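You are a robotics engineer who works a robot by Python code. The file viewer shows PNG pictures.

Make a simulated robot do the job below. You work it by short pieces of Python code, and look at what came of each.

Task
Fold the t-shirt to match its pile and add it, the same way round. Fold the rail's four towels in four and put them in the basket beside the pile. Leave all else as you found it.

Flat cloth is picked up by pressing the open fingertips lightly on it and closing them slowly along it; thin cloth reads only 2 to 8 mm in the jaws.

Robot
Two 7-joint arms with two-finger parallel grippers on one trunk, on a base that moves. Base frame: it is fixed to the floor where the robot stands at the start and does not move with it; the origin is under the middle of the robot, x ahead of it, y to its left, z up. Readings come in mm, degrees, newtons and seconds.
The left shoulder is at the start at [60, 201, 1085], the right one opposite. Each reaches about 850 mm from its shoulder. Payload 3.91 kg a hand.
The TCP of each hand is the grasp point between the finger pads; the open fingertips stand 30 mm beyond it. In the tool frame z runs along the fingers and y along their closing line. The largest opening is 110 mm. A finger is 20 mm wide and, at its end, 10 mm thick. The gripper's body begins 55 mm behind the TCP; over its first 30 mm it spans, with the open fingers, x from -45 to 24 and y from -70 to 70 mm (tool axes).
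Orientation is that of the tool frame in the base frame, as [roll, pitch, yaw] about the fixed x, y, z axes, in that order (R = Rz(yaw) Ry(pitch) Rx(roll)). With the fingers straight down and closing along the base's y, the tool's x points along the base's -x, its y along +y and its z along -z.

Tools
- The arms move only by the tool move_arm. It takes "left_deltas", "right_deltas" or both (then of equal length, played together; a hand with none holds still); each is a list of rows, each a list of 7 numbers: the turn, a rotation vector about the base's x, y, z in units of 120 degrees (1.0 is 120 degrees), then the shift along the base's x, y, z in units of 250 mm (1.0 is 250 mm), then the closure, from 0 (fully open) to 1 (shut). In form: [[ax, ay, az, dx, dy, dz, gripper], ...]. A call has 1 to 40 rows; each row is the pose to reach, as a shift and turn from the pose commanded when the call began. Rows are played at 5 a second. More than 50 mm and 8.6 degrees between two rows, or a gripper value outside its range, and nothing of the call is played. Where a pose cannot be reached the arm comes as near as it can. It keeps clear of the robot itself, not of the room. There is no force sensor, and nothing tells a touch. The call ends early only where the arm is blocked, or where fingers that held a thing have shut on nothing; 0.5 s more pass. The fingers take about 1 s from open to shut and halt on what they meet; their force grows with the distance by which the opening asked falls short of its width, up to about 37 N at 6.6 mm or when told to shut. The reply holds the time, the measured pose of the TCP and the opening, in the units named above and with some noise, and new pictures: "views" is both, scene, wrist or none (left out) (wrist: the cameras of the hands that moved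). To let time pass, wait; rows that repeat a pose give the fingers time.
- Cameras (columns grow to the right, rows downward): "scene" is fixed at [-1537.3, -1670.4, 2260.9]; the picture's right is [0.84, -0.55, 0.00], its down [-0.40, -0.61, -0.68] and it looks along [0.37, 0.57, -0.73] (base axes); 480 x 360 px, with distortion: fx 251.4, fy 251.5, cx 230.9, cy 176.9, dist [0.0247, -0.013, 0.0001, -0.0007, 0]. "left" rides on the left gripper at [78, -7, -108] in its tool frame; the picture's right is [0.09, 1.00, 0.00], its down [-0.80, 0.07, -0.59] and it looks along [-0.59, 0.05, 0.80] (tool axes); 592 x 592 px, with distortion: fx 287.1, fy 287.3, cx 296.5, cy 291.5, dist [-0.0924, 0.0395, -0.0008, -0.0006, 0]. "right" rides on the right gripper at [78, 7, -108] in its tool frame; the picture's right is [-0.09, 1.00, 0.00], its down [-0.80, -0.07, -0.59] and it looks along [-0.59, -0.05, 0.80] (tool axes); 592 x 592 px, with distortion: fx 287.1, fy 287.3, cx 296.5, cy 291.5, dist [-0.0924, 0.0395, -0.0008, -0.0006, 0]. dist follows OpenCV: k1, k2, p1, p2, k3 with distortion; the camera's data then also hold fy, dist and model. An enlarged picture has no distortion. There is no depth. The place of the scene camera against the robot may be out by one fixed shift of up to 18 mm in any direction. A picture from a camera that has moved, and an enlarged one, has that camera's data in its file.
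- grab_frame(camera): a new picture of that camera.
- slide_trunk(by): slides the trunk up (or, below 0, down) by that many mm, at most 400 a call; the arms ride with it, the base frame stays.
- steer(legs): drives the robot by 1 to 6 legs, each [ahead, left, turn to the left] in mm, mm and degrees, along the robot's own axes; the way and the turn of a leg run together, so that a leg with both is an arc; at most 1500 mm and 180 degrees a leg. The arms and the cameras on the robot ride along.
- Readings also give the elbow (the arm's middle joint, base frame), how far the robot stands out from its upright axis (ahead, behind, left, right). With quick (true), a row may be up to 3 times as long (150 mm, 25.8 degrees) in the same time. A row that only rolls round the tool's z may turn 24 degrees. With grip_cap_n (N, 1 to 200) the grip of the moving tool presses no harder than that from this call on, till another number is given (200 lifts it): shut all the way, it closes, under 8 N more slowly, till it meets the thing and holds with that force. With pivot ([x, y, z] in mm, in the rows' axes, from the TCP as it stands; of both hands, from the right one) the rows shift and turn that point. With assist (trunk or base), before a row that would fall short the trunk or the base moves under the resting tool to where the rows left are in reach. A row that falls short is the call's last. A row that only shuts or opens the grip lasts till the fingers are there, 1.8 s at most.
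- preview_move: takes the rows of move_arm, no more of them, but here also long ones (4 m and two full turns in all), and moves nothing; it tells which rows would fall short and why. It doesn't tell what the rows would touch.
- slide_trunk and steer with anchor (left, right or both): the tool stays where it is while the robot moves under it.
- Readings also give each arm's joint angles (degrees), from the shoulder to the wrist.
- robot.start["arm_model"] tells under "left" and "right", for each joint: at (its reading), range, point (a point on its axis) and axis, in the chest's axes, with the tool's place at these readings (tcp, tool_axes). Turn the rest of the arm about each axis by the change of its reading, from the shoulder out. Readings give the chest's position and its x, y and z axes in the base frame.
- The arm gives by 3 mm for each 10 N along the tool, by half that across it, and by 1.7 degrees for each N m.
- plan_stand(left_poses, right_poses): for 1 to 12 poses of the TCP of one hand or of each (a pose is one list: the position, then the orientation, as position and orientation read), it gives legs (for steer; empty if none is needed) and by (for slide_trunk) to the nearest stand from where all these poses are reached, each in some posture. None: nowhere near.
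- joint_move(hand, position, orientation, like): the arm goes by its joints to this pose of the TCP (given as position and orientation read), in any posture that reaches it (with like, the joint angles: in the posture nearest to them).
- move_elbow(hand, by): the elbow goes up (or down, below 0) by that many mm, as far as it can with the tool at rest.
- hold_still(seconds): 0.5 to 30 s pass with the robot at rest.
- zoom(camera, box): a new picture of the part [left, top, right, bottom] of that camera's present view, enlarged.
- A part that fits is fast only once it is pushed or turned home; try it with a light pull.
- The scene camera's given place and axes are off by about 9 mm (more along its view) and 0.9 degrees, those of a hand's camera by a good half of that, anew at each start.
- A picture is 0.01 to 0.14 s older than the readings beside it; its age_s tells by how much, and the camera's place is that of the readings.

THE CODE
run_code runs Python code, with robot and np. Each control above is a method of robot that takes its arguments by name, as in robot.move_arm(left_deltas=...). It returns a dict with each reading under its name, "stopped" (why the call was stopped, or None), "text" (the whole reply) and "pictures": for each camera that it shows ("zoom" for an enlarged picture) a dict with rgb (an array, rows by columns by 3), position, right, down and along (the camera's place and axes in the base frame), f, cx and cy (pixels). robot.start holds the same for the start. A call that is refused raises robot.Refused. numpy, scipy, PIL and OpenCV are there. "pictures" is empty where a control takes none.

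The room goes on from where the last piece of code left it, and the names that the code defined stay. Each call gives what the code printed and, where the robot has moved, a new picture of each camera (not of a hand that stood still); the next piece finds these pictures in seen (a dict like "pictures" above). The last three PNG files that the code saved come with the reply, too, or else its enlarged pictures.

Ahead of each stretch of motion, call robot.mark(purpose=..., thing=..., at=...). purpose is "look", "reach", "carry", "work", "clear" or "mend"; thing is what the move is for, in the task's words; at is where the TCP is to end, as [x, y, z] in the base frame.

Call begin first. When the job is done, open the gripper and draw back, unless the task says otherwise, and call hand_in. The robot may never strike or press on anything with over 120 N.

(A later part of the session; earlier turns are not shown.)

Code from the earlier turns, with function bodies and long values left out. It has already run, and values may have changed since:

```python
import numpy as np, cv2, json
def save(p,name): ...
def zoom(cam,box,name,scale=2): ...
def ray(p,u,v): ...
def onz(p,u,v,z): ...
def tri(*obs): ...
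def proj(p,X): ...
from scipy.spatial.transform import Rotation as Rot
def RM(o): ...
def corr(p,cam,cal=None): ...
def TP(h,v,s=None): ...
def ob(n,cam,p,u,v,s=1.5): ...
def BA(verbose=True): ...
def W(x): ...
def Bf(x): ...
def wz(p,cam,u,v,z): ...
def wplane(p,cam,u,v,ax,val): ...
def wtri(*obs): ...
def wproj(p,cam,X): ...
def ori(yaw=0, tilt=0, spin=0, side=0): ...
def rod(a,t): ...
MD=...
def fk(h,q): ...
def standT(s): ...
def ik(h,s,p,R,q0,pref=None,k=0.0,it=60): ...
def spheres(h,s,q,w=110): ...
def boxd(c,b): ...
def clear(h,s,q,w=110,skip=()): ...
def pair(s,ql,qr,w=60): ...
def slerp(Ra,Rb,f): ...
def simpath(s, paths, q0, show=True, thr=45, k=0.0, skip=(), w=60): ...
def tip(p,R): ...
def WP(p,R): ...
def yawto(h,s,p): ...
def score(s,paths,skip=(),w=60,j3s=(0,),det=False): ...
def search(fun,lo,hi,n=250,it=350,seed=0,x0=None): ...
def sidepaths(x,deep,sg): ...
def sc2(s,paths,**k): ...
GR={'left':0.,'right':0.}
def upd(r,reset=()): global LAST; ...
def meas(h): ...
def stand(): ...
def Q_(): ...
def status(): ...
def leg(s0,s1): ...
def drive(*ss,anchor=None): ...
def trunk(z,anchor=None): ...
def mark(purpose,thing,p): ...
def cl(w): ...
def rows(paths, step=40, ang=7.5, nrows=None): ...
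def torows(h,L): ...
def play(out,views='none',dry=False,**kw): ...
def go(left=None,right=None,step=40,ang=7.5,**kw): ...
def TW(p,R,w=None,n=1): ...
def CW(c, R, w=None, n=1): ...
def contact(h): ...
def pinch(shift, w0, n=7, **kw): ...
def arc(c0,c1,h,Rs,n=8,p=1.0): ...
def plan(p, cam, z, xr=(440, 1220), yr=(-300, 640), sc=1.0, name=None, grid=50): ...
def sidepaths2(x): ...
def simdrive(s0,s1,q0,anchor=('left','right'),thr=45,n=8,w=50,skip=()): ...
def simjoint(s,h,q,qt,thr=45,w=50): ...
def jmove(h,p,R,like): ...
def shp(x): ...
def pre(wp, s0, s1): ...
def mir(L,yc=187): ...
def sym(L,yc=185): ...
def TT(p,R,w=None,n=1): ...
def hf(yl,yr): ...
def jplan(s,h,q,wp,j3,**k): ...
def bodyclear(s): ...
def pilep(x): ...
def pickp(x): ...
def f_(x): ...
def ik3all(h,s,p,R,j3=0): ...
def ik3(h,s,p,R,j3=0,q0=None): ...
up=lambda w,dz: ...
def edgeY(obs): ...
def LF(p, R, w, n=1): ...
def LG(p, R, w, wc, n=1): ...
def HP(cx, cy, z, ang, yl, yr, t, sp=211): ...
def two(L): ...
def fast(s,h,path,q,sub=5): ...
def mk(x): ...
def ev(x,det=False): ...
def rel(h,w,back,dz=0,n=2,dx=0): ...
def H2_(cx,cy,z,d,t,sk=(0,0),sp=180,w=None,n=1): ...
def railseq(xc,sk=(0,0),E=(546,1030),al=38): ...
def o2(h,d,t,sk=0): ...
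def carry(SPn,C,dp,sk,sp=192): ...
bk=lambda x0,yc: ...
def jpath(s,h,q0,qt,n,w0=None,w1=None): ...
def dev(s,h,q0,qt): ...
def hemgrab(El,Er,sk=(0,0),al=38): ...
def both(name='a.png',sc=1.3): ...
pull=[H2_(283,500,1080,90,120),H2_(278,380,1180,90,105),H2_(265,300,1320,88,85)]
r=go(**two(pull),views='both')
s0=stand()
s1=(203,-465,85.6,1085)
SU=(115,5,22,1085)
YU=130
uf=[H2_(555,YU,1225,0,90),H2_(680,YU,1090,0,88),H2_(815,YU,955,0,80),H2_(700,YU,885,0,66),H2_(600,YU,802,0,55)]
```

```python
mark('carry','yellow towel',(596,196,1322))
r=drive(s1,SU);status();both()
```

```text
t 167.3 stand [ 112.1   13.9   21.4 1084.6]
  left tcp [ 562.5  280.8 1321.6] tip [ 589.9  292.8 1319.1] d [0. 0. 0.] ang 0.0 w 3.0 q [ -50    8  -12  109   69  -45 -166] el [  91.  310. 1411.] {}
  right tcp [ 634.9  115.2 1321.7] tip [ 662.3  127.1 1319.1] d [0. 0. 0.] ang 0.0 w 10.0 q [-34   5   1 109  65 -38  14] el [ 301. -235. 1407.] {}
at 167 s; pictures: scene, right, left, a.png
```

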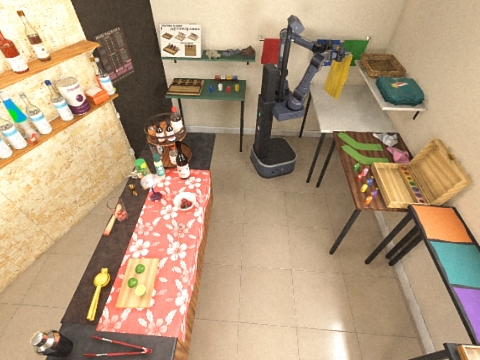

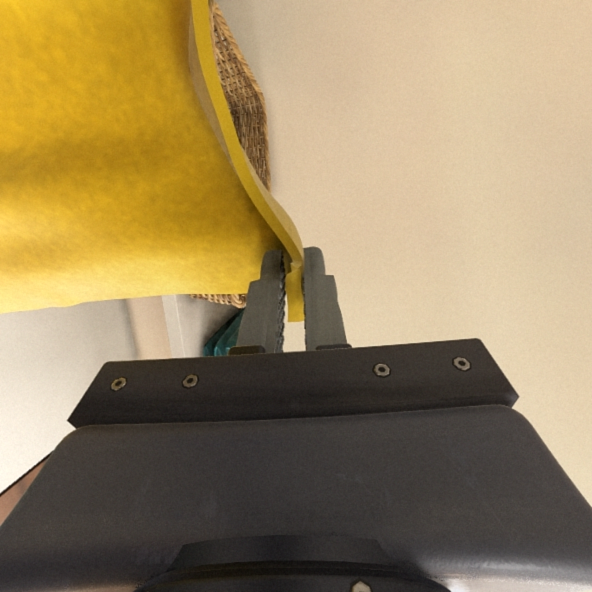

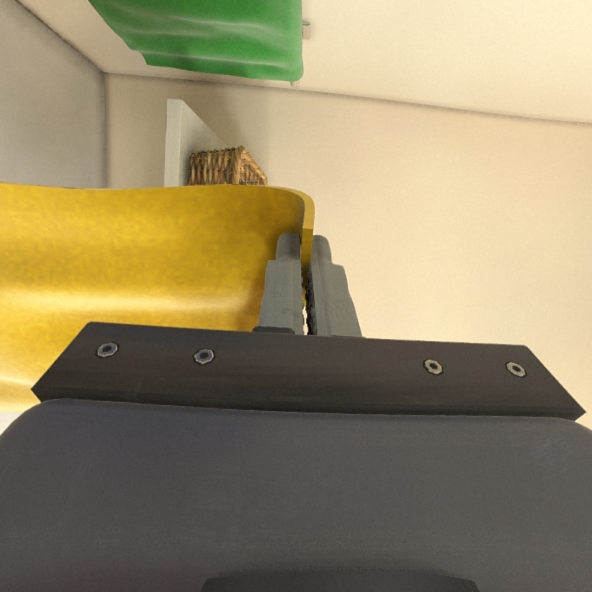

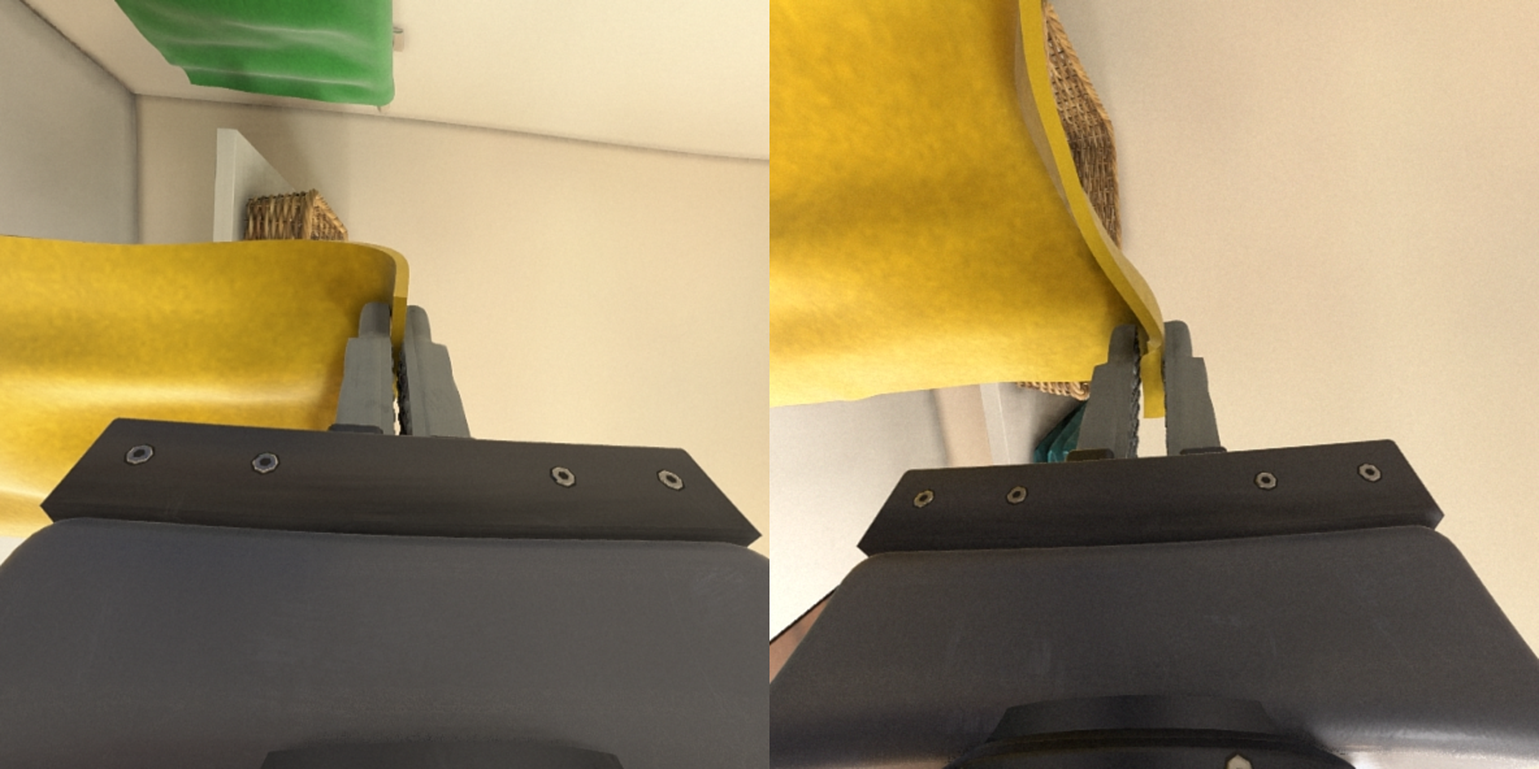

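```python
p=zoom('scene',[300,30,390,120],'a.png',2)
for P in [(612,301,1319),(684,136,1319),(612,301,860),(684,136,860),(490,-265,780),(490,635,780)]:
    print(P,np.round(wproj(p,'scene',P)))
print(p['rgb'].shape)
```

```text
(612, 301, 1319) [441. 127.]
(684, 136, 1319) [538. 187.]
(612, 301, 860) [335. 489.]
(684, 136, 860) [415. 557.]
(490, -265, 780) [295. 793.]
(490, 635, 780) [197. 421.]
(716, 960, 3)
at 170 s; pictures: a.png
```

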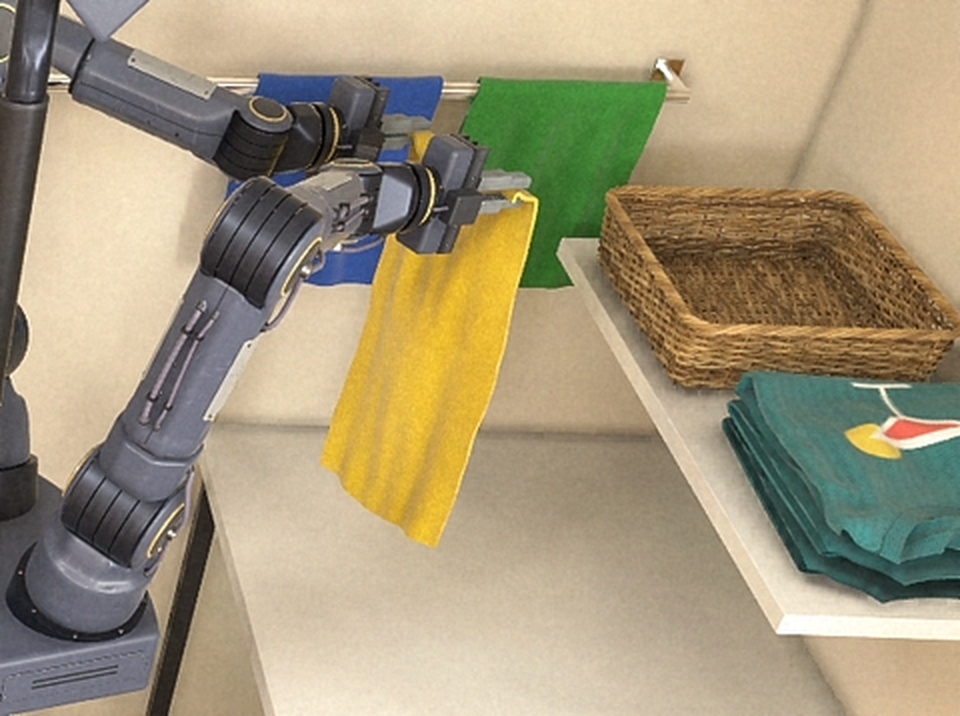

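```python
def ray_plane(p,cam,u,v,P0,n):
    a=wz(p,cam,u,v,1500);b=wz(p,cam,u,v,700);a=np.array(a);b=np.array(b);t=(np.array(P0)-a)@n/((b-a)@n);return a+(b-a)*t
n=np.array([np.cos(np.radians(23.6)),np.sin(np.radians(23.6)),0])
print(ray_plane(p,'scene',437,547,(684,136,1319),n),ray_plane(p,'scene',321,466,(684,136,1319),n),ray_plane(p,'scene',537,200,(684,136,1319),n))
q=simpath(stand(),two(uf),Q_(),w=10)
mark('work','yellow towel',(uf[3][0][0]+uf[3][1][0])/2)
r=go(**two(uf[:4]),step=30,views='wrist')
status();p=zoom('scene',[300,70,390,140],'a.png',2)
```

```text
[696.6 107.1 891.6] [596.5 336.4 873.7] [ 685.9  131.6 1306.3]
0 l [ 525  220 1225] q [ -43    7  -12  132   16  -42 -118] el [  88  317 1410]  {} 
0 r [ 525   40 1225] q [-45  10   8 135  71 -87  37] el [ 305 -210 1412]  {} (23, 'flange', 'cam')
1 l [ 650  220 1091] q [ -32   42  -13  115    1  -57 -101] el [ 283  269 1360]  {} 
1 r [ 650   40 1091] q [-26  35  -5 129  43 -81  63] el [ 408 -101 1374]  {} (26, 'flange', 'cam')
2 l [785 220 960] q [-25  70 -12  80   0 -42 -98] el [ 392  250 1240]  {} 
2 r [785  40 960] q [-11  56 -10 103  31 -66  68] el [ 503  -65 1279]  {} (26, 'flange', 'cam')
3 l [673 220 897] q [-26  64 -13 103   2 -45 -99] el [ 374  254 1270]  {} 
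3 r [673  40 897] q [-14  57  -5 119  39 -69  72] el [ 497  -50 1279]  {} (26, 'flange', 'cam')
4 l [575 220 819] q [-24  68 -13 116   2 -52 -98] el [ 388  256 1246]  {'table': (13, 'body')} 
4 r [575  40 819] q [-15  69   0 126  43 -75  81] el [ 512   -9 1227]  {'table': (13, 'body')} (26, 'flange', 'cam')
t 175.8 stand [ 112.1   13.9   21.4 1084.6]
  left tcp [673.  219.6 897.5] tip [700.5 219.5 885.4] d [ 0.4 -0.4  0.3] ang 0.3 w 3.0 q [-26  63 -13 104   2 -46 -99] el [ 375.  255. 1272.] {}
  right tcp [672.9  40.5 897.9] tip [700.4  40.6 885.8] d [0.3 0.5 0.7] ang 0.4 w 10.0 q [-14  57  -4 120  39 -70  72] el [ 498.  -51. 1279.] {}
at 176 s; pictures: scene, right, left, a.png
```

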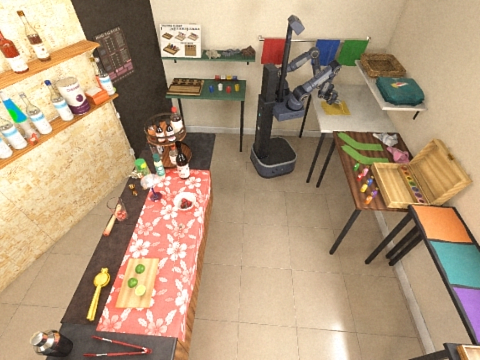

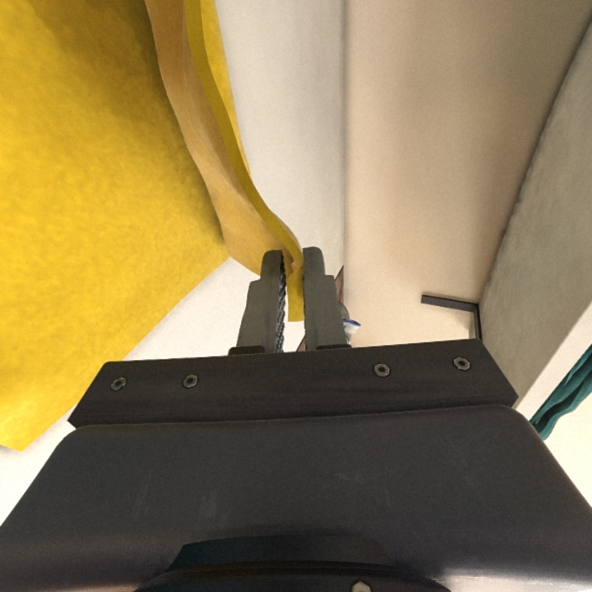

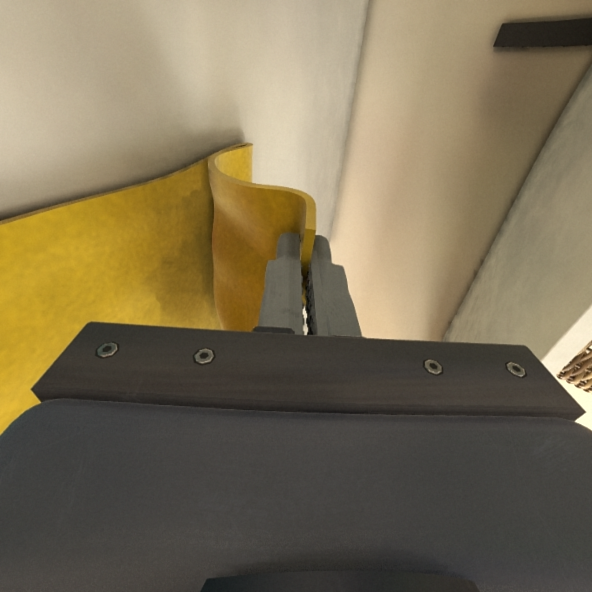

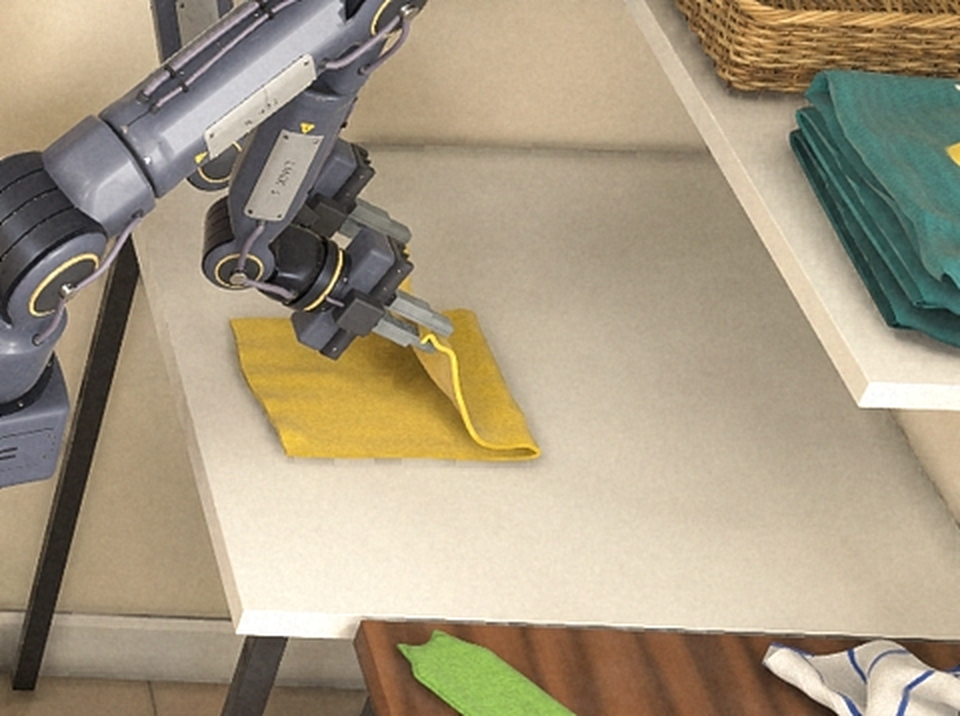

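```python
print('scene lower L',wz(p,'scene',231,319,785),'lower R',wz(p,'scene',288,455,785),'fold R',wz(p,'scene',541,455,787),'fold L',wz(p,'scene',472,310,790),'table corner',wz(p,'scene',242,610,780))
pr=seen['right'];pl=seen['left']
print('right cam lower R',wz(pr,'right',22,448,784),'edge',wz(pr,'right',228,260,784))
print('left cam edge',wz(pl,'left',2,220,784),wz(pl,'left',200,160,784),'fold',wz(pl,'left',251,144,787))
im=plan(pr,'right',784,(480,900),(-60,320),1.6,'b.png')
```

```text
scene lower L [556.3 232.  785. ] lower R [572.5 -16.2 785. ] fold R [817.7  -3.4 787. ] fold L [807.  256.9 790. ] table corner [ 489.9 -264.   780. ]
right cam lower R [574.9 -11.2 784. ] edge [763.6  -9.3 784. ]
left cam edge [625.9 240.7 784. ] [747.9 243.7 784. ] fold [813.  247.4 787. ]
at 176 s; pictures: b.png
```

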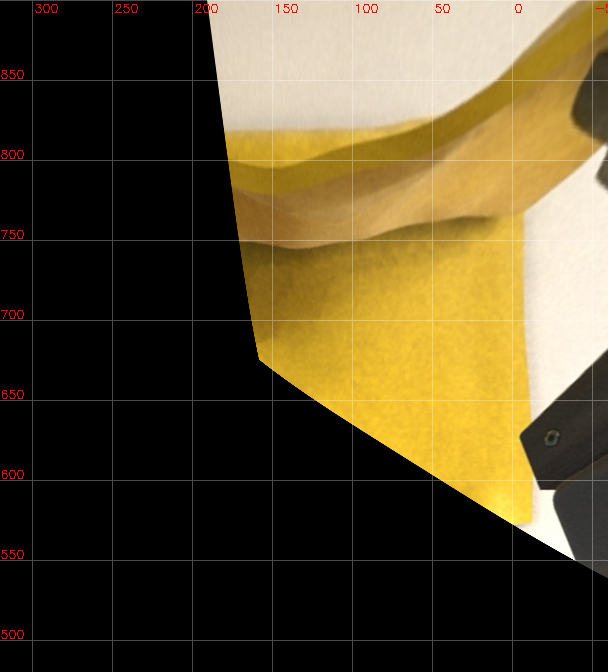

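```python
def injaw(pic,h,u,v,off=0):
    p0,R=meas(h);c=corr(pic,h);o=W(c['position']);a=np.array(wz(pic,h,u,v,0));
    if (a-o)@R[:,2]<0: a=2*o-a
    t=(p0+R[:,1]*off-o)@R[:,1]/((a-o)@R[:,1]);P=o+(a-o)*t;return P.round(1),(R.T@(P-p0-R[:,2]*30)).round(1)
a=zoom('left',[236,160,376,300],'a.png',1);b=zoom('right',[226,190,366,330],'b.png',1)
```

```text
at 176 s; pictures: a.png, b.png
```

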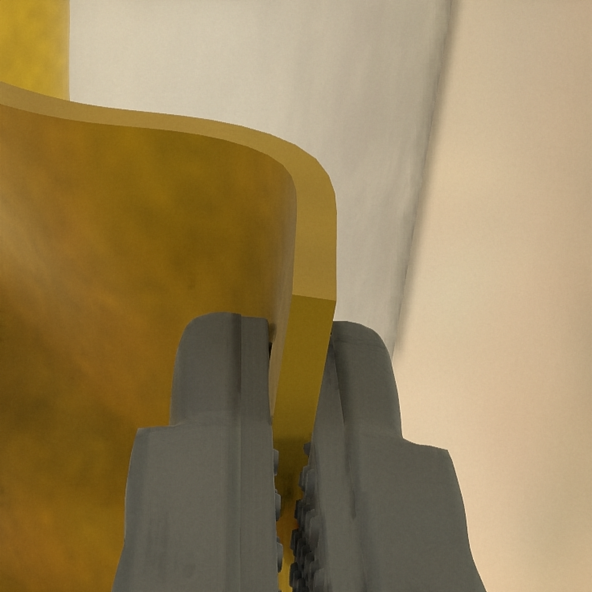

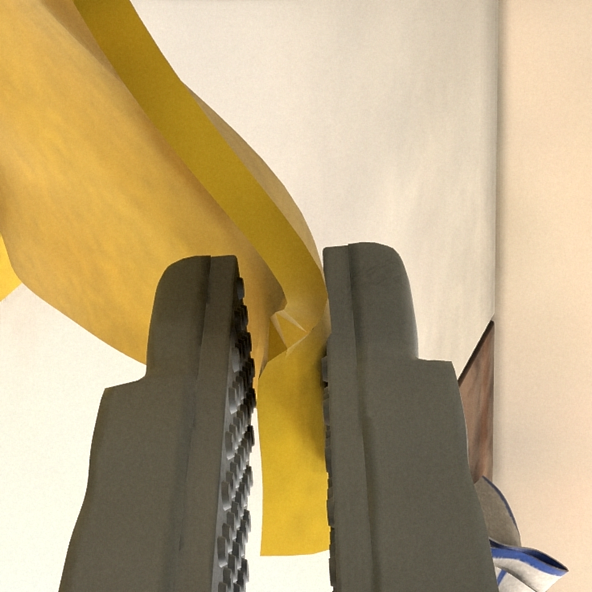

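```python
def atdepth(pic,h,u,v,dep):
    p0,R=meas(h);return ray_plane(pic,h,u,v,p0+R[:,2]*(30-dep),R[:,2])
for dep in (10,20,30):
    print(dep,'L corner',atdepth(a,'left',315,297,dep).round(),'R corner',atdepth(b,'right',295,553,dep).round(), 'L hem at finger', atdepth(a,'left',293,440,dep).round(),'R hem at finger',atdepth(b,'right',290,330,dep).round())
p2=zoom('scene',[325,90,350,115],'a.png',2)
```

```text
10 L corner [692. 238. 891.] R corner [691.   7. 889.] L hem at finger [692. 220. 891.] R hem at finger [692.  44. 891.]
20 L corner [683. 242. 894.] R corner [682.  16. 893.] L hem at finger [682. 226. 894.] R hem at finger [683.  51. 896.]
30 L corner [673. 247. 898.] R corner [673.  25. 898.] L hem at finger [673. 231. 897.] R hem at finger [674.  57. 900.]
at 176 s; pictures: a.png
```

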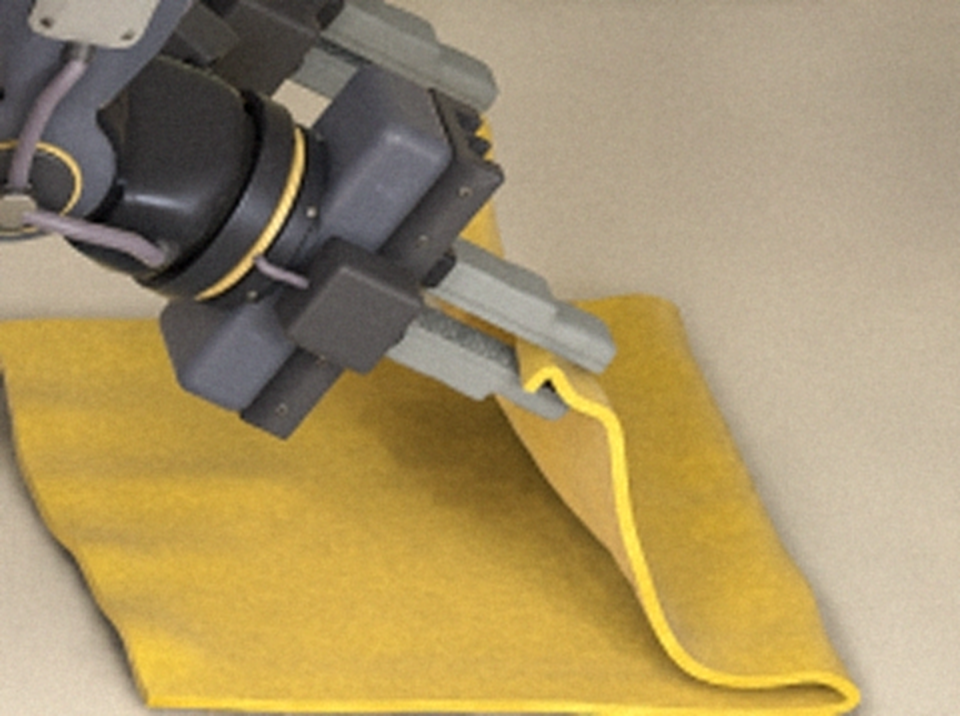

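```python
Rl=o2('left',0,55);Rr=o2('right',0,55)
fin={'left':[TW((580,213,805),Rl)],'right':[TW((603,17,807),Rr)]}
rel={'left':[TW((580,213,808),Rl,24,2),TW((545,213,822),Rl,30,2),TW((535,213,870),Rl,46,2)],'right':[TW((603,17,810),Rr,28,2),TW((563,17,824),Rr,32,2),TW((553,17,870),Rr,46,2)]}
q=simpath(stand(),{h:fin[h]+rel[h] for h in fin},Q_(),w=24)
mark('work','yellow towel',(fin['left'][0][0]+fin['right'][0][0])/2)
r=go(**fin,step=25)
p=zoom('scene',[312,88,362,126],'a.png',2)
status()
```

```text
0 l [555 213 822] q [-25  68 -13 119   3 -55 -99] el [ 387  252 1249]  {'table': (21, 'body')} 
0 r [578  17 824] q [-12  67  -1 129  39 -75  82] el [ 518  -27 1232]  {'table': (17, 'body')} (29, 'body', 'cam')
1 l [555 213 825] q [-25  67 -13 120   3 -55 -99] el [ 385  252 1252]  {'table': (22, 'body')} 
1 r [578  17 827] q [-12  66  -1 130  39 -75  81] el [ 517  -28 1235]  {'table': (18, 'body')} (41, 'body', 'cam')
2 l [520 213 839] q [-26  65 -13 127   4 -60 -99] el [ 377  253 1265]  {'table': (29, 'body')} 
2 r [538  17 841] q [-16  67   2 135  44 -81  85] el [ 507  -12 1238]  {'table': (23, 'body'), 'self': (23, 'wrist')} (41, 'body', 'cam')
3 l [510 213 887] q [ -29   55  -13  133    5  -55 -100] el [ 340  257 1314]  {} 
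3 r [528  17 887] q [-18  57   6 140  51 -79  81] el [ 483  -33 1287]  {'self': (26, 'wrist')} (41, 'body', 'cam')
t 177.5 stand [ 112.1   13.9   21.4 1084.8]
  left tcp [555.4 212.5 822.8] tip [580.  212.4 805.6] d [-0.  -0.5  0.6] ang 0.2 w 3.0 q [-25  68 -13 120   3 -56 -98] el [ 388.  251. 1251.] {'table': (24, 'body')}
  right tcp [578.6  17.3 825.2] tip [603.2  17.4 808. ] d [0.2 0.3 1. ] ang 0.2 w 9.6 q [-12  67  -1 130  39 -76  82] el [ 518.  -28. 1232.] {'table': (20, 'body')}
at 177 s; pictures: scene, right, left, a.png
```

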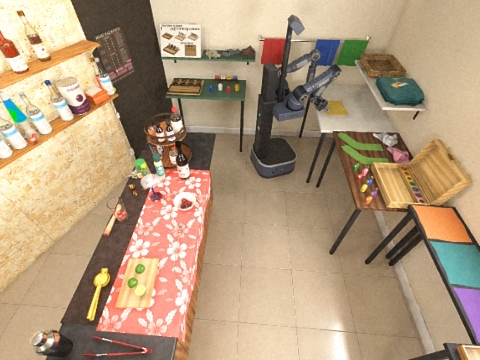

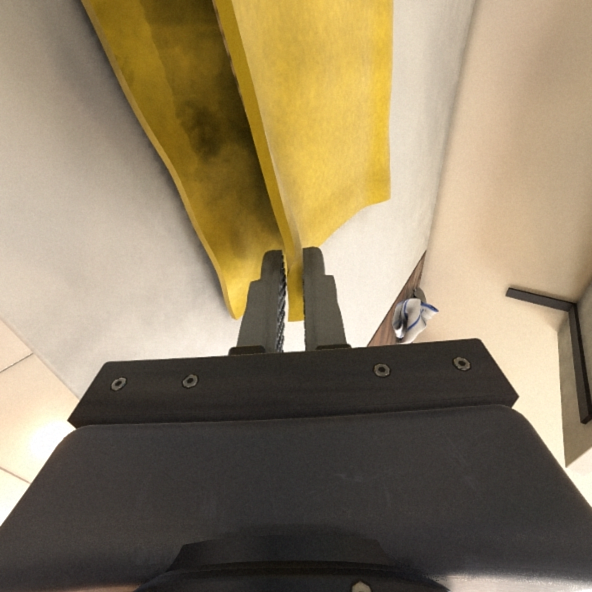

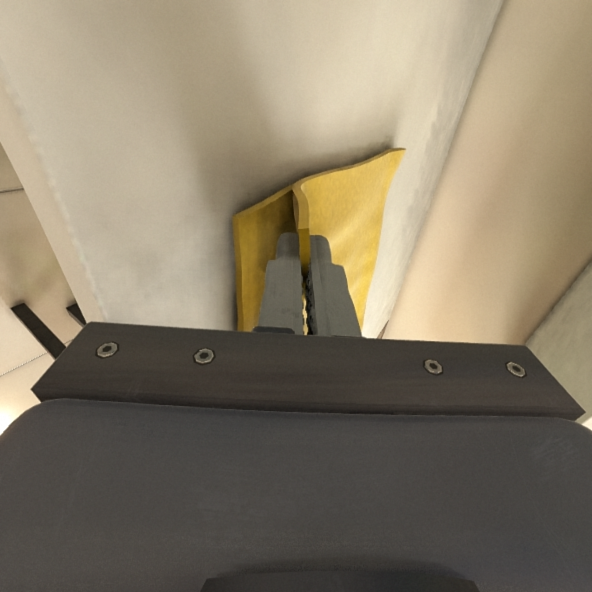

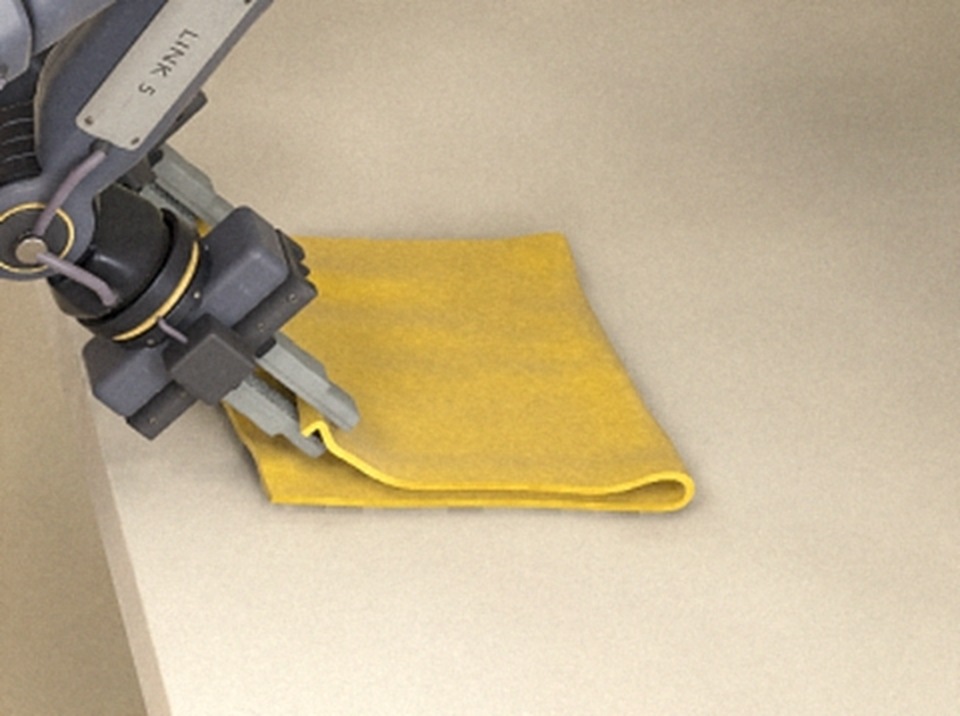

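```python
rel={'left':[TW((580,213,808),Rl,24,2),TW((550,213,820),Rl,30,2),TW((545,213,880),Rl,50,2)],'right':[TW((601,14,810),Rr,28,2),TW((569,12,822),Rr,32,2),TW((565,12,880),Rr,50,2)]}
mark('clear','yellow towel',(rel['left'][-1][0]+rel['right'][-1][0])/2)
r=go(**rel)
p=zoom('scene',[312,88,362,126],'a.png',2)
status()
```

```text
t 179.1 stand [ 112.1   13.9   21.4 1084.7]
  left tcp [520.3 212.9 897.7] tip [544.8 212.8 880.4] d [-0.1 -0.1  0.5] ang 0.4 w 50.0 q [ -30   52  -14  132    5  -51 -100] el [ 330.  255. 1325.] {}
  right tcp [540.4  12.3 898.1] tip [565.   12.4 881. ] d [-0.   0.3  0.9] ang 0.4 w 49.6 q [-18  54   5 141  50 -76  78] el [ 479.  -51. 1302.] {}
at 179 s; pictures: scene, right, left, a.png
```

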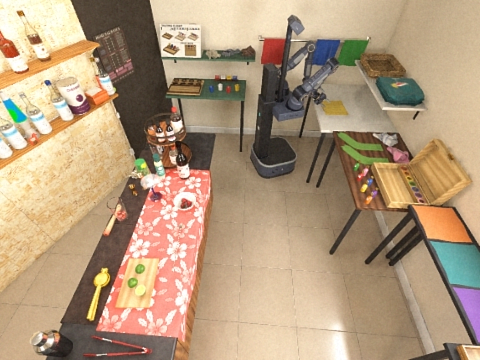

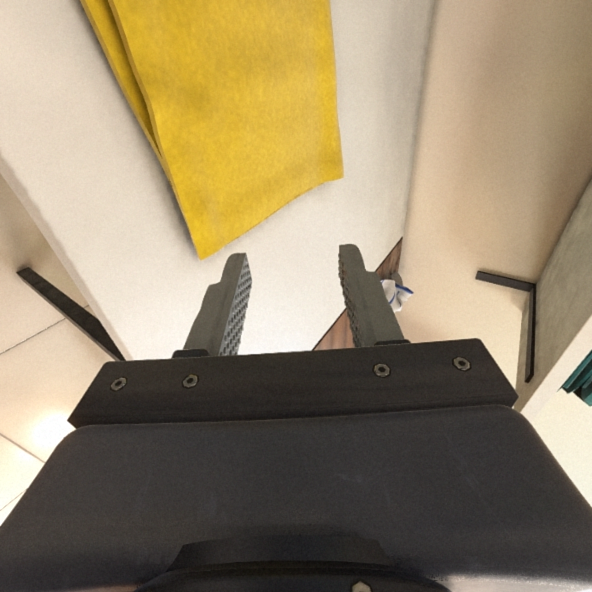

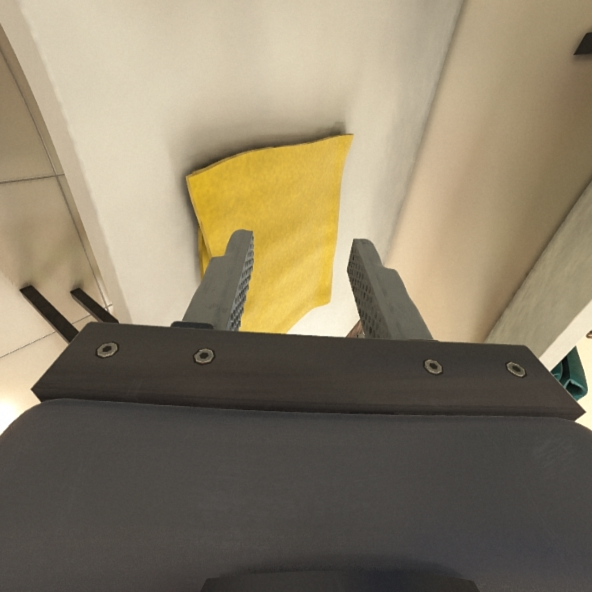

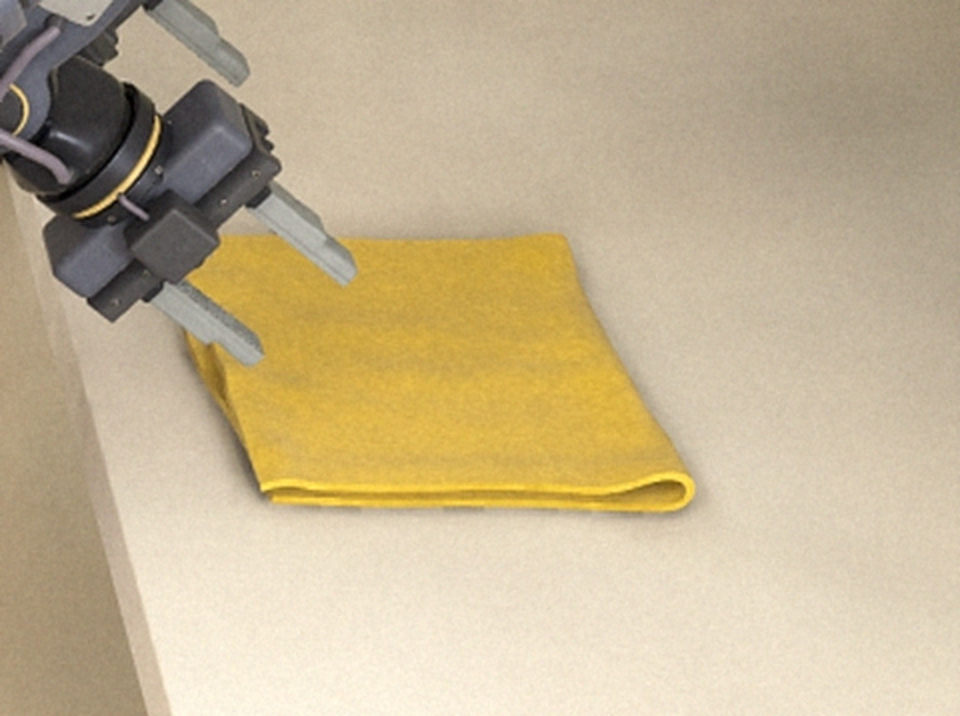

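```python
pl=seen['left'];pr=seen['right']
print('L cam: near-left',wz(pl,'left',186,177,788),'far-left',wz(pl,'left',353,134,795),'mid-left',wz(pl,'left',270,147,790))
print('R cam: near-right',wz(pr,'right',201,259,788),'far-right',wz(pr,'right',343,177,795),'mid-right',wz(pr,'right',290,203,790))
print('scene',wz(p,'scene',272,502,783),wz(p,'scene',262,487,792),wz(p,'scene',694,490,793),wz(p,'scene',565,236,803))
s=stand();q0=Q_()
```

```text
L cam: near-left [545.8 232.7 788. ] far-left [770.1 246.8 795. ] mid-left [626.7 243.3 790. ]
R cam: near-right [568. -10. 788.] far-right [793.7  -7.4 795. ] mid-right [685.4  -5.5 790. ]
scene [572.3 -15.3 783. ] [564.7 -15.3 792. ] [791.7  -5.  793. ] [770.8 229.4 803. ]
at 179 s; pictures: none, as the robot has not moved
```

```python
print(MD['left']['rng'].T,MD['right']['rng'].T)
C=(670,115)
for sp,sk in ((170,(0,-10)),(170,(5,-12)),(170,(8,-15)),(176,(5,-12)),(165,(10,-15))):
    a,b=H2_(*C,830,92,0,sk,sp)
    for j3 in (-5,):
        ql,e1=ik3('left',s,a[0],a[1],j3);qr,e2=ik3('right',s,b[0],b[1],j3)
        print(sp,sk,j3,np.round(ql),np.round(qr),round(e1),round(e2),pair(s,ql,qr,60),{k:v for k,v in clear('left',s,ql,60).items() if v[0]<60},{k:v for k,v in clear('right',s,qr,60).items() if v[0]<60})
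print(q0)
```

```text
[[-129.  -84. -147.    2. -164. -115. -172.]
 [ 129.  118.  147.  152.  164.  115.  172.]] [[-129.  -84. -147.    2. -164. -115. -172.]
 [ 129.  118.  147.  152.  164.  115.  172.]]
170 (0, -10) -5 [-35.  66.  -5.  78. -17.  48.  26.] [ -9.  64.  -5.  66. -27.  47.  44.] 0 0 (-14, 'wrist', 'fore') {} {}
170 (5, -12) -5 [-34.  69.  -5.  72. -13.  55.  22.] [-10.  63.  -5.  68. -30.  44.  46.] 0 0 (-35, 'wrist', 'fore') {} {}
170 (8, -15) -5 [-34.  70.  -5.  69. -12.  60.  21.] [-10.  62.  -5.  71. -35.  41.  51.] 0 0 (-54, 'wrist', 'fore') {} {}
176 (5, -12) -5 [-34.  68.  -5.  73. -13.  55.  23.] [-10.  63.  -5.  67. -30.  45.  46.] 0 0 (-30, 'wrist', 'fore') {} {}
165 (10, -15) -5 [-33.  72.  -5.  66. -11.  64.  20.] [-10.  62.  -5.  72. -35.  40.  51.] 0 0 (-62, 'wrist', 'fore') {} {}
{'left': array([-30.1,  52.2, -14. , 132. ,   5.4, -51.3, -99.6]), 'right': array([-17.8,  53.6,   5. , 140.7,  49.7, -76.3,  78.2])}
at 179 s; pictures: none, as the robot has not moved
```

```python
a,b=H2_(*C,830,92,0,(10,-10),170);print(a[1][:,2].round(2),b[1][:,2].round(2),a[1][:,0].round(2))
res=[]
for sp in (170,):
  for skl in (-20,-10,0):
    for skr in (-20,-10,0,10):
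        a,b=H2_(*C,800,92,0,(skl,skr),sp)
        for jl in (-20,-5,15):
            ql,e1=ik3('left',s,a[0],a[1],jl)
            for jr in (-40,-20,-5,15):
                qr,e2=ik3('right',s,b[0],b[1],jr)
                if e1+e2<2: res.append((pair(s,ql,qr,60),sp,skl,skr,jl,jr,np.round(ql).astype(int),np.round(qr).astype(int),min(v[0] for v in clear('left',s,ql,60).values()),min(v[0] for v in clear('right',s,qr,60).values())))
res.sort(key=lambda r:-r[0][0])
for r_ in res[:30]: print(r_)
```

```text
[-0.2 -0.  -1. ] [ 0.2  0.  -1. ] [-1.  -0.   0.2]
((77, 'wrist', 'fore'), 170, -20, 10, -20, 15, array([-48,  67, -20,  97, -18,  12,  35]), array([  2,  80,  15,  35, -31,  79,  33]), 91, 43)
((77, 'wrist', 'fore'), 170, -20, 10, -5, 15, array([-36,  64,  -5,  97, -59,  19,  69]), array([  2,  80,  15,  35, -31,  79,  33]), 91, 43)
((77, 'wrist', 'fore'), 170, -20, 10, 15, 15, array([-21,  66,  15,  97, -82,  34,  80]), array([  2,  80,  15,  35, -31,  79,  33]), 91, 43)
((65, 'wrist', 'fore'), 170, -20, 10, -5, -5, array([-36,  64,  -5,  97, -59,  19,  69]), array([ -4,  80,  -5,  35, -11,  77,  28]), 91, 43)
((65, 'wrist', 'fore'), 170, -20, 10, 15, -5, array([-21,  66,  15,  97, -82,  34,  80]), array([ -4,  80,  -5,  35, -11,  77,  28]), 91, 43)
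((61, 'fore', 'upper'), 170, -20, 10, -20, -5, array([-48,  67, -20,  97, -18,  12,  35]), array([ -4,  80,  -5,  35, -11,  77,  28]), 91, 43)
((57, 'body', 'cam'), 170, -20, 0, -20, -5, array([-48,  67, -20,  97, -18,  12,  35]), array([ -6,  72,  -5,  52, -18,  59,  34]), 91, 71)
((57, 'body', 'cam'), 170, -20, 0, -20, 15, array([-48,  67, -20,  97, -18,  12,  35]), array([  2,  73,  15,  52, -39,  63,  43]), 91, 71)
((57, 'body', 'cam'), 170, -20, 0, -5, -20, array([-36,  64,  -5,  97, -59,  19,  69]), array([-13,  73, -20,  52,  -1,  58,  26]), 91, 71)
((57, 'body', 'cam'), 170, -20, 0, -5, -5, array([-36,  64,  -5,  97, -59,  19,  69]), array([ -6,  72,  -5,  52, -18,  59,  34]), 91, 71)
((57, 'body', 'cam'), 170, -20, 0, -5, 15, array([-36,  64,  -5,  97, -59,  19,  69]), array([  2,  73,  15,  52, -39,  63,  43]), 91, 71)
((57, 'body', 'cam'), 170, -20, 0, 15, -20, array([-21,  66,  15,  97, -82,  34,  80]), array([-13,  73, -20,  52,  -1,  58,  26]), 91, 71)
((57, 'body', 'cam'), 170, -20, 0, 15, -5, array([-21,  66,  15,  97, -82,  34,  80]), array([ -6,  72,  -5,  52, -18,  59,  34]), 91, 71)
((57, 'body', 'cam'), 170, -20, 0, 15, 15, array([-21,  66,  15,  97, -82,  34,  80]), array([  2,  73,  15,  52, -39,  63,  43]), 91, 71)
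((53, 'wrist', 'fore'), 170, -20, 10, 15, -20, array([-21,  66,  15,  97, -82,  34,  80]), array([ -8,  81, -20,  35,   4,  76,  23]), 91, 43)
((51, 'fore', 'upper'), 170, -20, 10, -5, -20, array([-36,  64,  -5,  97, -59,  19,  69]), array([ -8,  81, -20,  35,   4,  76,  23]), 91, 43)
((49, 'fore', 'upper'), 170, -20, 0, -20, -20, array([-48,  67, -20,  97, -18,  12,  35]), array([-13,  73, -20,  52,  -1,  58,  26]), 91, 71)
((47, 'wrist', 'fore'), 170, -10, 10, -20, 15, array([-46,  68, -20,  88,  -1,  28,  17]), array([  2,  80,  15,  35, -31,  79,  33]), 94, 43)
((47, 'wrist', 'fore'), 170, -10, 10, -5, 15, array([-35,  66,  -5,  88, -30,  30,  38]), array([  2,  80,  15,  35, -31,  79,  33]), 94, 43)
((47, 'wrist', 'fore'), 170, -10, 10, 15, 15, array([-21,  67,  15,  88, -57,  40,  56]), array([  2,  80,  15,  35, -31,  79,  33]), 94, 43)
((41, 'fore', 'upper'), 170, -20, 10, -20, -20, array([-48,  67, -20,  97, -18,  12,  35]), array([ -8,  81, -20,  35,   4,  76,  23]), 91, 43)
((38, 'fore', 'fore'), 170, -20, 0, 15, -40, array([-21,  66,  15,  97, -82,  34,  80]), array([-20,  77, -40,  52,  22,  59,  16]), 91, 71)
((37, 'body', 'cam'), 170, -10, 0, -20, -5, array([-46,  68, -20,  88,  -1,  28,  17]), array([ -6,  72,  -5,  52, -18,  59,  34]), 94, 71)
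((37, 'body', 'cam'), 170, -10, 0, -20, 15, array([-46,  68, -20,  88,  -1,  28,  17]), array([  2,  73,  15,  52, -39,  63,  43]), 94, 71)
((37, 'body', 'cam'), 170, -10, 0, -5, -5, array([-35,  66,  -5,  88, -30,  30,  38]), array([ -6,  72,  -5,  52, -18,  59,  34]), 94, 71)
((37, 'body', 'cam'), 170, -10, 0, -5, 15, array([-35,  66,  -5,  88, -30,  30,  38]), array([  2,  73,  15,  52, -39,  63,  43]), 94, 71)
((37, 'body', 'cam'), 170, -10, 0, 15, -5, array([-21,  67,  15,  88, -57,  40,  56]), array([ -6,  72,  -5,  52, -18,  59,  34]), 94, 71)
((37, 'body', 'cam'), 170, -10, 0, 15, 15, array([-21,  67,  15,  88, -57,  40,  56]), array([  2,  73,  15,  52, -39,  63,  43]), 94, 71)
((35, 'wrist', 'fore'), 170, -10, 10, -20, -5, array([-46,  68, -20,  88,  -1,  28,  17]), array([ -4,  80,  -5,  35, -11,  77,  28]), 94, 43)
((35, 'wrist', 'fore'), 170, -10, 10, -5, -5, array([-35,  66,  -5,  88, -30,  30,  38]), array([ -4,  80,  -5,  35, -11,  77,  28]), 94, 43)
at 179 s; pictures: none, as the robot has not moved
```

```python
sk=(-14,-3);sp=170
a,b=H2_(*C,860,92,0,sk,sp,w=56)
qr,qq=jplan(s,'right',q0,b,0);print(dev(s,'right',q0['right'],qr))
ql,qq=jplan(s,'left',qq,a,-15);print(dev(s,'left',q0['left'],ql))
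print('left first')
ql,q2=jplan(s,'left',q0,a,-15);qr,q2=jplan(s,'right',q2,b,0)
L=[H2_(*C,786,92,0,sk,sp),H2_(*C,930,92,0,sk,sp),H2_(640,150,1100,55,18,(-7,0),sp),H2_(600,200,1330,22,45,(0,0),sp)]
q3=simpath(s,two(L),qq,w=30)
print('rows instead')
q4=simpath(s,two([H2_(600,112,900,30,35,(0,0),200),H2_(650,112,890,65,15,(-7,0),200),(a,b)]),q0,w=50)
```

```text
joint right [ -7  64   0  57 -25  61  38] {} (-32, 'fing', 'cam') min tip z 831
(np.float64(162.73986672371353), np.float64(36.570405732410336))
joint left [-45  59 -15  93 -15  29  29] {} (37, 'body', 'cam') min tip z 843
(np.float64(22.96442558990145), np.float64(20.702962043590105))
left first
joint left [-45  59 -15  93 -15  29  29] {} (-20, 'cam', 'cam') min tip z 843
joint right [ -7  64   0  57 -25  61  38] {} (-90, 'flange', 'wrist') min tip z 831
0 l [578 112 815] q [-43  68 -16  91 -15  20  30] el [ 365  159 1275]  {} 
0 r [753 118 816] q [ -5  72  -1  56 -25  54  39] el [ 542  -47 1194]  {} (37, 'body', 'cam')
1 l [578 112 959] q [-47  51 -14  91 -15  39  27] el [ 298  192 1352]  {} 
1 r [753 118 960] q [ -9  58   1  55 -24  69  37] el [ 512  -66 1267]  {} (29, 'wrist', 'fore')
2 l [ 562  193 1128] q [-45  32 -10  85 -28  65 -12] el [ 218  251 1398]  {} 
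2 r [ 704   94 1129] q [-13  32  -1  72 -13  64  70] el [ 422 -145 1370]  {} (24, 'body', 'cam')
3 l [ 548  271 1351] q [-46  14  -7  73 -42  69 -51] el [ 124  297 1413]  {} 
3 r [ 612  113 1351] q [-44  13  -7  74 -40  68 126] el [ 313 -192 1413]  {} (15, 'body', 'cam')
rows instead
0 l [535 190 925] q [ -59   52  -30  115  106  -18 -154] el [ 272  140 1359]  {} 
0 r [635  17 925] q [ -8  32 -10 123  38 -11  36] el [ 431 -157 1364]  {} (41, 'body', 'cam')
1 l [553 149 919] q [ -42   52   -9   97  143  -39 -162] el [ 313  204 1341]  {} 
1 r [737  63 919] q [-20  54 -36  78  27  45  26] el [ 471  -40 1304]  {} (42, 'body', 'cam')
2 l [578 112 889] q [ -41   58   -9   93  155  -31 -144] el [ 336  197 1318]  {} 
2 r [753 118 890] q [-23  69 -37  57  15  59  19] el [ 484   22 1241]  {} (11, 'wrist', 'fore')
at 179 s; pictures: none, as the robot has not moved
```

```python
for yr,jr in ((60,0),(30,0),(0,0),(30,10),(30,-10)):
    a,b=H2_(*C,870,92,0,sk,sp,w=56);b=(b[0]+[0,yr-118,0],)+b[1:]
    print(yr,jr);qr,qq=jplan(s,'right',q0,b,jr);print(np.round(dev(s,'right',q0['right'],qr)))
    ql,qq=jplan(s,'left',qq,a,-15)
```

```text
60 0
joint right [ -2  57   0  66 -25  57  35] {} (-27, 'body', 'cam') min tip z 838
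[169.  40.]
joint left [-45  57 -15  93 -15  30  28] {} (38, 'body', 'cam') min tip z 848
30 0
joint right [  1  54   0  69 -26  56  33] {} (-22, 'body', 'cam') min tip z 839
[169.  38.]
joint left [-45  57 -15  93 -15  30  28] {} (45, 'body', 'cam') min tip z 848
0 0
joint right [  4  52   0  72 -26  54  30] {} (-16, 'body', 'cam') min tip z 841
[167.  37.]
joint left [-45  57 -15  93 -15  30  28] {} (59, 'body', 'cam') min tip z 848
30 10
joint right [  6  55  10  69 -35  58  38] {} (-35, 'body', 'cam') min tip z 844
[186.  34.]
joint left [-45  57 -15  93 -15  30  28] {} (45, 'body', 'cam') min tip z 848
30 -10
joint right [ -5  55 -10  69 -16  54  27] {} (-8, 'body', 'cam') min tip z 831
[151.  45.]
joint left [-45  57 -15  93 -15  30  28] {} (45, 'body', 'cam') min tip z 848
at 179 s; pictures: none, as the robot has not moved
```

```python
def FK(h,s,q):
    Rs,ts=standT(s);x,R,_,_=fk(h,q);return Rs@x+ts,Rs@R
def jrows(s,qs,wid=None,step=40,ang=7.5):
    # qs: list of {hand:q}; rows by FK of the joint interpolation
    out={h:[] for h in qs[0]};Q=[]
    for k,(qa,qb) in enumerate(zip(qs,qs[1:])):
        fs=np.linspace(0,1,61);cost=[0]
        P={h:[FK(h,s,qa[h]+(qb[h]-qa[h])*f) for f in fs] for h in out}
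        for i in range(1,61):
            cost.append(cost[-1]+max(max(np.linalg.norm(P[h][i][0]-P[h][i-1][0])/step,np.degrees(Rot.from_matrix(P[h][i][1]@P[h][i-1][1].T).magnitude())/ang) for h in out))
        n=int(np.ceil(cost[-1]))
        for f in np.interp(np.arange(1,n+1)/n*cost[-1],cost,fs):
            qq={h:qa[h]+(qb[h]-qa[h])*f for h in out};Q.append(qq)
            for h in out: out[h].append((*FK(h,s,qq[h]),GR[h] if wid is None else cl(wid)))
    return out,Q
def simrows(s,out,q0,w=56,thr=45,skip=(),show=False):
    q={h:np.array(q0[h],float) for h in q0};worst={h:{} for h in out};pw=(1e9,);err=0;zmin=1e9;big=0
    prev={h:FK(h,s,q[h]) for h in out}
    for i in range(len(next(iter(out.values())))):
        for h in out:
            qa=q[h].copy()
            for f in (.5,1):
                q[h],e=ik(h,s,prev[h][0]+(out[h][i][0]-prev[h][0])*f,slerp(prev[h][1],out[h][i][1],f),q[h]);err=max(err,e)
            prev[h]=out[h][i][:2];big=max(big,np.abs(q[h]-qa).max())
            for kk,v in clear(h,s,q[h],w,skip).items():
                if v[0]<worst[h].get(kk,(thr,))[0]: worst[h][kk]=v
            zmin=min(zmin,(out[h][i][0]+out[h][i][1][:,2]*30)[2])
        pw=min(pw,pair(s,q['left'],q['right'],w))
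        if show: print(i,{h:np.round(q[h]).astype(int).tolist() for h in out})
    print(i+1,'rows',{h:np.round(q[h]).astype(int).tolist() for h in q},worst,pw,'err %.1f zmin %.0f maxdq %.0f'%(err,zmin,big));return q
a,b=H2_(*C,860,92,0,sk,sp,w=56)
qt={'left':ik3('left',s,a[0],a[1],-14)[0],'right':ik3('right',s,b[0],b[1],0)[0]}
out,Q=jrows(s,[q0,qt],56);print(min(pair(s,x['left'],x['right'],56) for x in Q));simrows(s,out,q0)
for fl,fr,dj in ((.4,.5,(12,-8,0,0,-25,0,0)),(.4,.55,(8,-8,0,0,-15,0,0)),(.3,.55,(10,-5,0,0,-20,0,0))):
    qm={'left':q0['left']+(qt['left']-q0['left'])*fl,'right':q0['right']+(qt['right']-q0['right'])*fr+np.array(dj)}
    out,Q=jrows(s,[q0,qm,qt],56);print(min(pair(s,x['left'],x['right'],56) for x in Q));simrows(s,out,q0)
```

```text
(-48, 'body', 'cam')
16 rows {'left': [-67, 72, -50, 93, 48, 37, -18], 'right': [-15, 65, -18, 57, -6, 58, 29]} {'left': {}, 'right': {}} (-48, 'body', 'cam') err 0.0 zmin 831 maxdq 10
(-35, 'body', 'cam')
18 rows {'left': [-67, 72, -50, 93, 48, 37, -18], 'right': [-9, 64, -5, 57, -19, 60, 36]} {'left': {}, 'right': {}} (-35, 'body', 'cam') err 0.2 zmin 843 maxdq 10
(-47, 'body', 'cam')
18 rows {'left': [-67, 72, -50, 93, 48, 37, -18], 'right': [-11, 64, -10, 57, -14, 59, 33]} {'left': {}, 'right': {}} (-48, 'body', 'cam') err 0.2 zmin 843 maxdq 10
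(-37, 'body', 'cam')
20 rows {'left': [-67, 72, -50, 93, 48, 37, -18], 'right': [-10, 64, -8, 57, -16, 59, 34]} {'left': {}, 'right': {}} (-37, 'body', 'cam') err 0.2 zmin 835 maxdq 11
at 179 s; pictures: none, as the robot has not moved
```

```python
for yl,xl in ((200,585),(230,570),(260,570)):
  for yr in (90,40):
    a,b=H2_(*C,870,92,0,sk,sp,w=56);b=(b[0]+[0,yr-118,0],)+b[1:];a=(a[0]+[xl-585,yl-112,0],)+a[1:]
    print('left first',xl,yl,yr);ql,qq=jplan(s,'left',q0,a,-15);qr,qq=jplan(s,'right',qq,b,-5);print(np.round(dev(s,'right',q0['right'],qr)))
print('--- right rows first')
for P,t in (((700,20,900),40),((760,40,900),40),((780,80,880),45)):
    qa=simpath(s,{'right':[TW(P,o2('right',0,t))]},q0)
    a,b=H2_(*C,860,92,0,sk,sp,w=56)
    qr,qq=jplan(s,'right',qa,b,0);print(np.round(dev(s,'right',qa['right'],qr)));ql,qq=jplan(s,'left',qq,a,-15)
```

```text
left first 585 200 90
joint left [-35  52 -15  96 -16  28  18] {} (19, 'body', 'cam') min tip z 849
joint right [ -7  60  -5  62 -20  59  34] {} (-46, 'body', 'flange') min tip z 832
[157.  45.]
left first 585 200 40
joint left [-35  52 -15  96 -16  28  18] {} (19, 'body', 'cam') min tip z 849
joint right [ -3  55  -5  68 -21  55  31] {} (-45, 'body', 'cam') min tip z 835
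[160.  42.]
left first 570 230 90
joint left [-31  49 -15 100 -17  26  15] {} (24, 'body', 'cam') min tip z 851
joint right [ -7  60  -5  62 -20  59  34] {} (-39, 'body', 'cam') min tip z 832
[157.  45.]
left first 570 230 40
joint left [-31  49 -15 100 -17  26  15] {} (24, 'body', 'cam') min tip z 851
joint right [ -3  55  -5  68 -21  55  31] {} (-36, 'body', 'cam') min tip z 835
[160.  42.]
left first 570 260 90
joint left [-27  48 -15  99 -16  26  10] {} (35, 'body', 'cam') min tip z 852
joint right [ -7  60  -5  62 -20  59  34] {} (-32, 'body', 'cam') min tip z 832
[157.  45.]
left first 570 260 40
joint left [-27  48 -15  99 -16  26  10] {} (35, 'body', 'cam') min tip z 852
joint right [ -3  55  -5  68 -21  55  31] {} (-14, 'body', 'cam') min tip z 835
[160.  42.]
--- right rows first
0 r [681  20 923] q [ -9  40  -2 114  70 -35  34] el [ 460 -127 1340]  {} 
joint right [ -7  64   0  57 -25  61  38] {} (83, 'body', 'cam') min tip z 860
[94.  0.]
joint left [-45  59 -15  93 -15  29  29] {} (37, 'body', 'cam') min tip z 843
0 r [741  40 923] q [ -9  45  -4 101  81 -31  20] el [ 479 -110 1321]  {} (43, 'body', 'cam')
joint right [ -7  64   0  57 -25  61  38] {} (106, 'body', 'cam') min tip z 860
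[101.   0.]
joint left [-45  59 -15  93 -15  29  29] {} (37, 'body', 'cam') min tip z 843
0 r [759  80 901] q [-10  54  -2  95  72 -36  30] el [ 499  -79 1289]  {} (35, 'body', 'cam')
joint right [ -7  64   0  57 -25  61  38] {} (95, 'fing', 'cam') min tip z 858
[112.   2.]
joint left [-45  59 -15  93 -15  29  29] {} (37, 'body', 'cam') min tip z 843
at 179 s; pictures: none, as the robot has not moved
```

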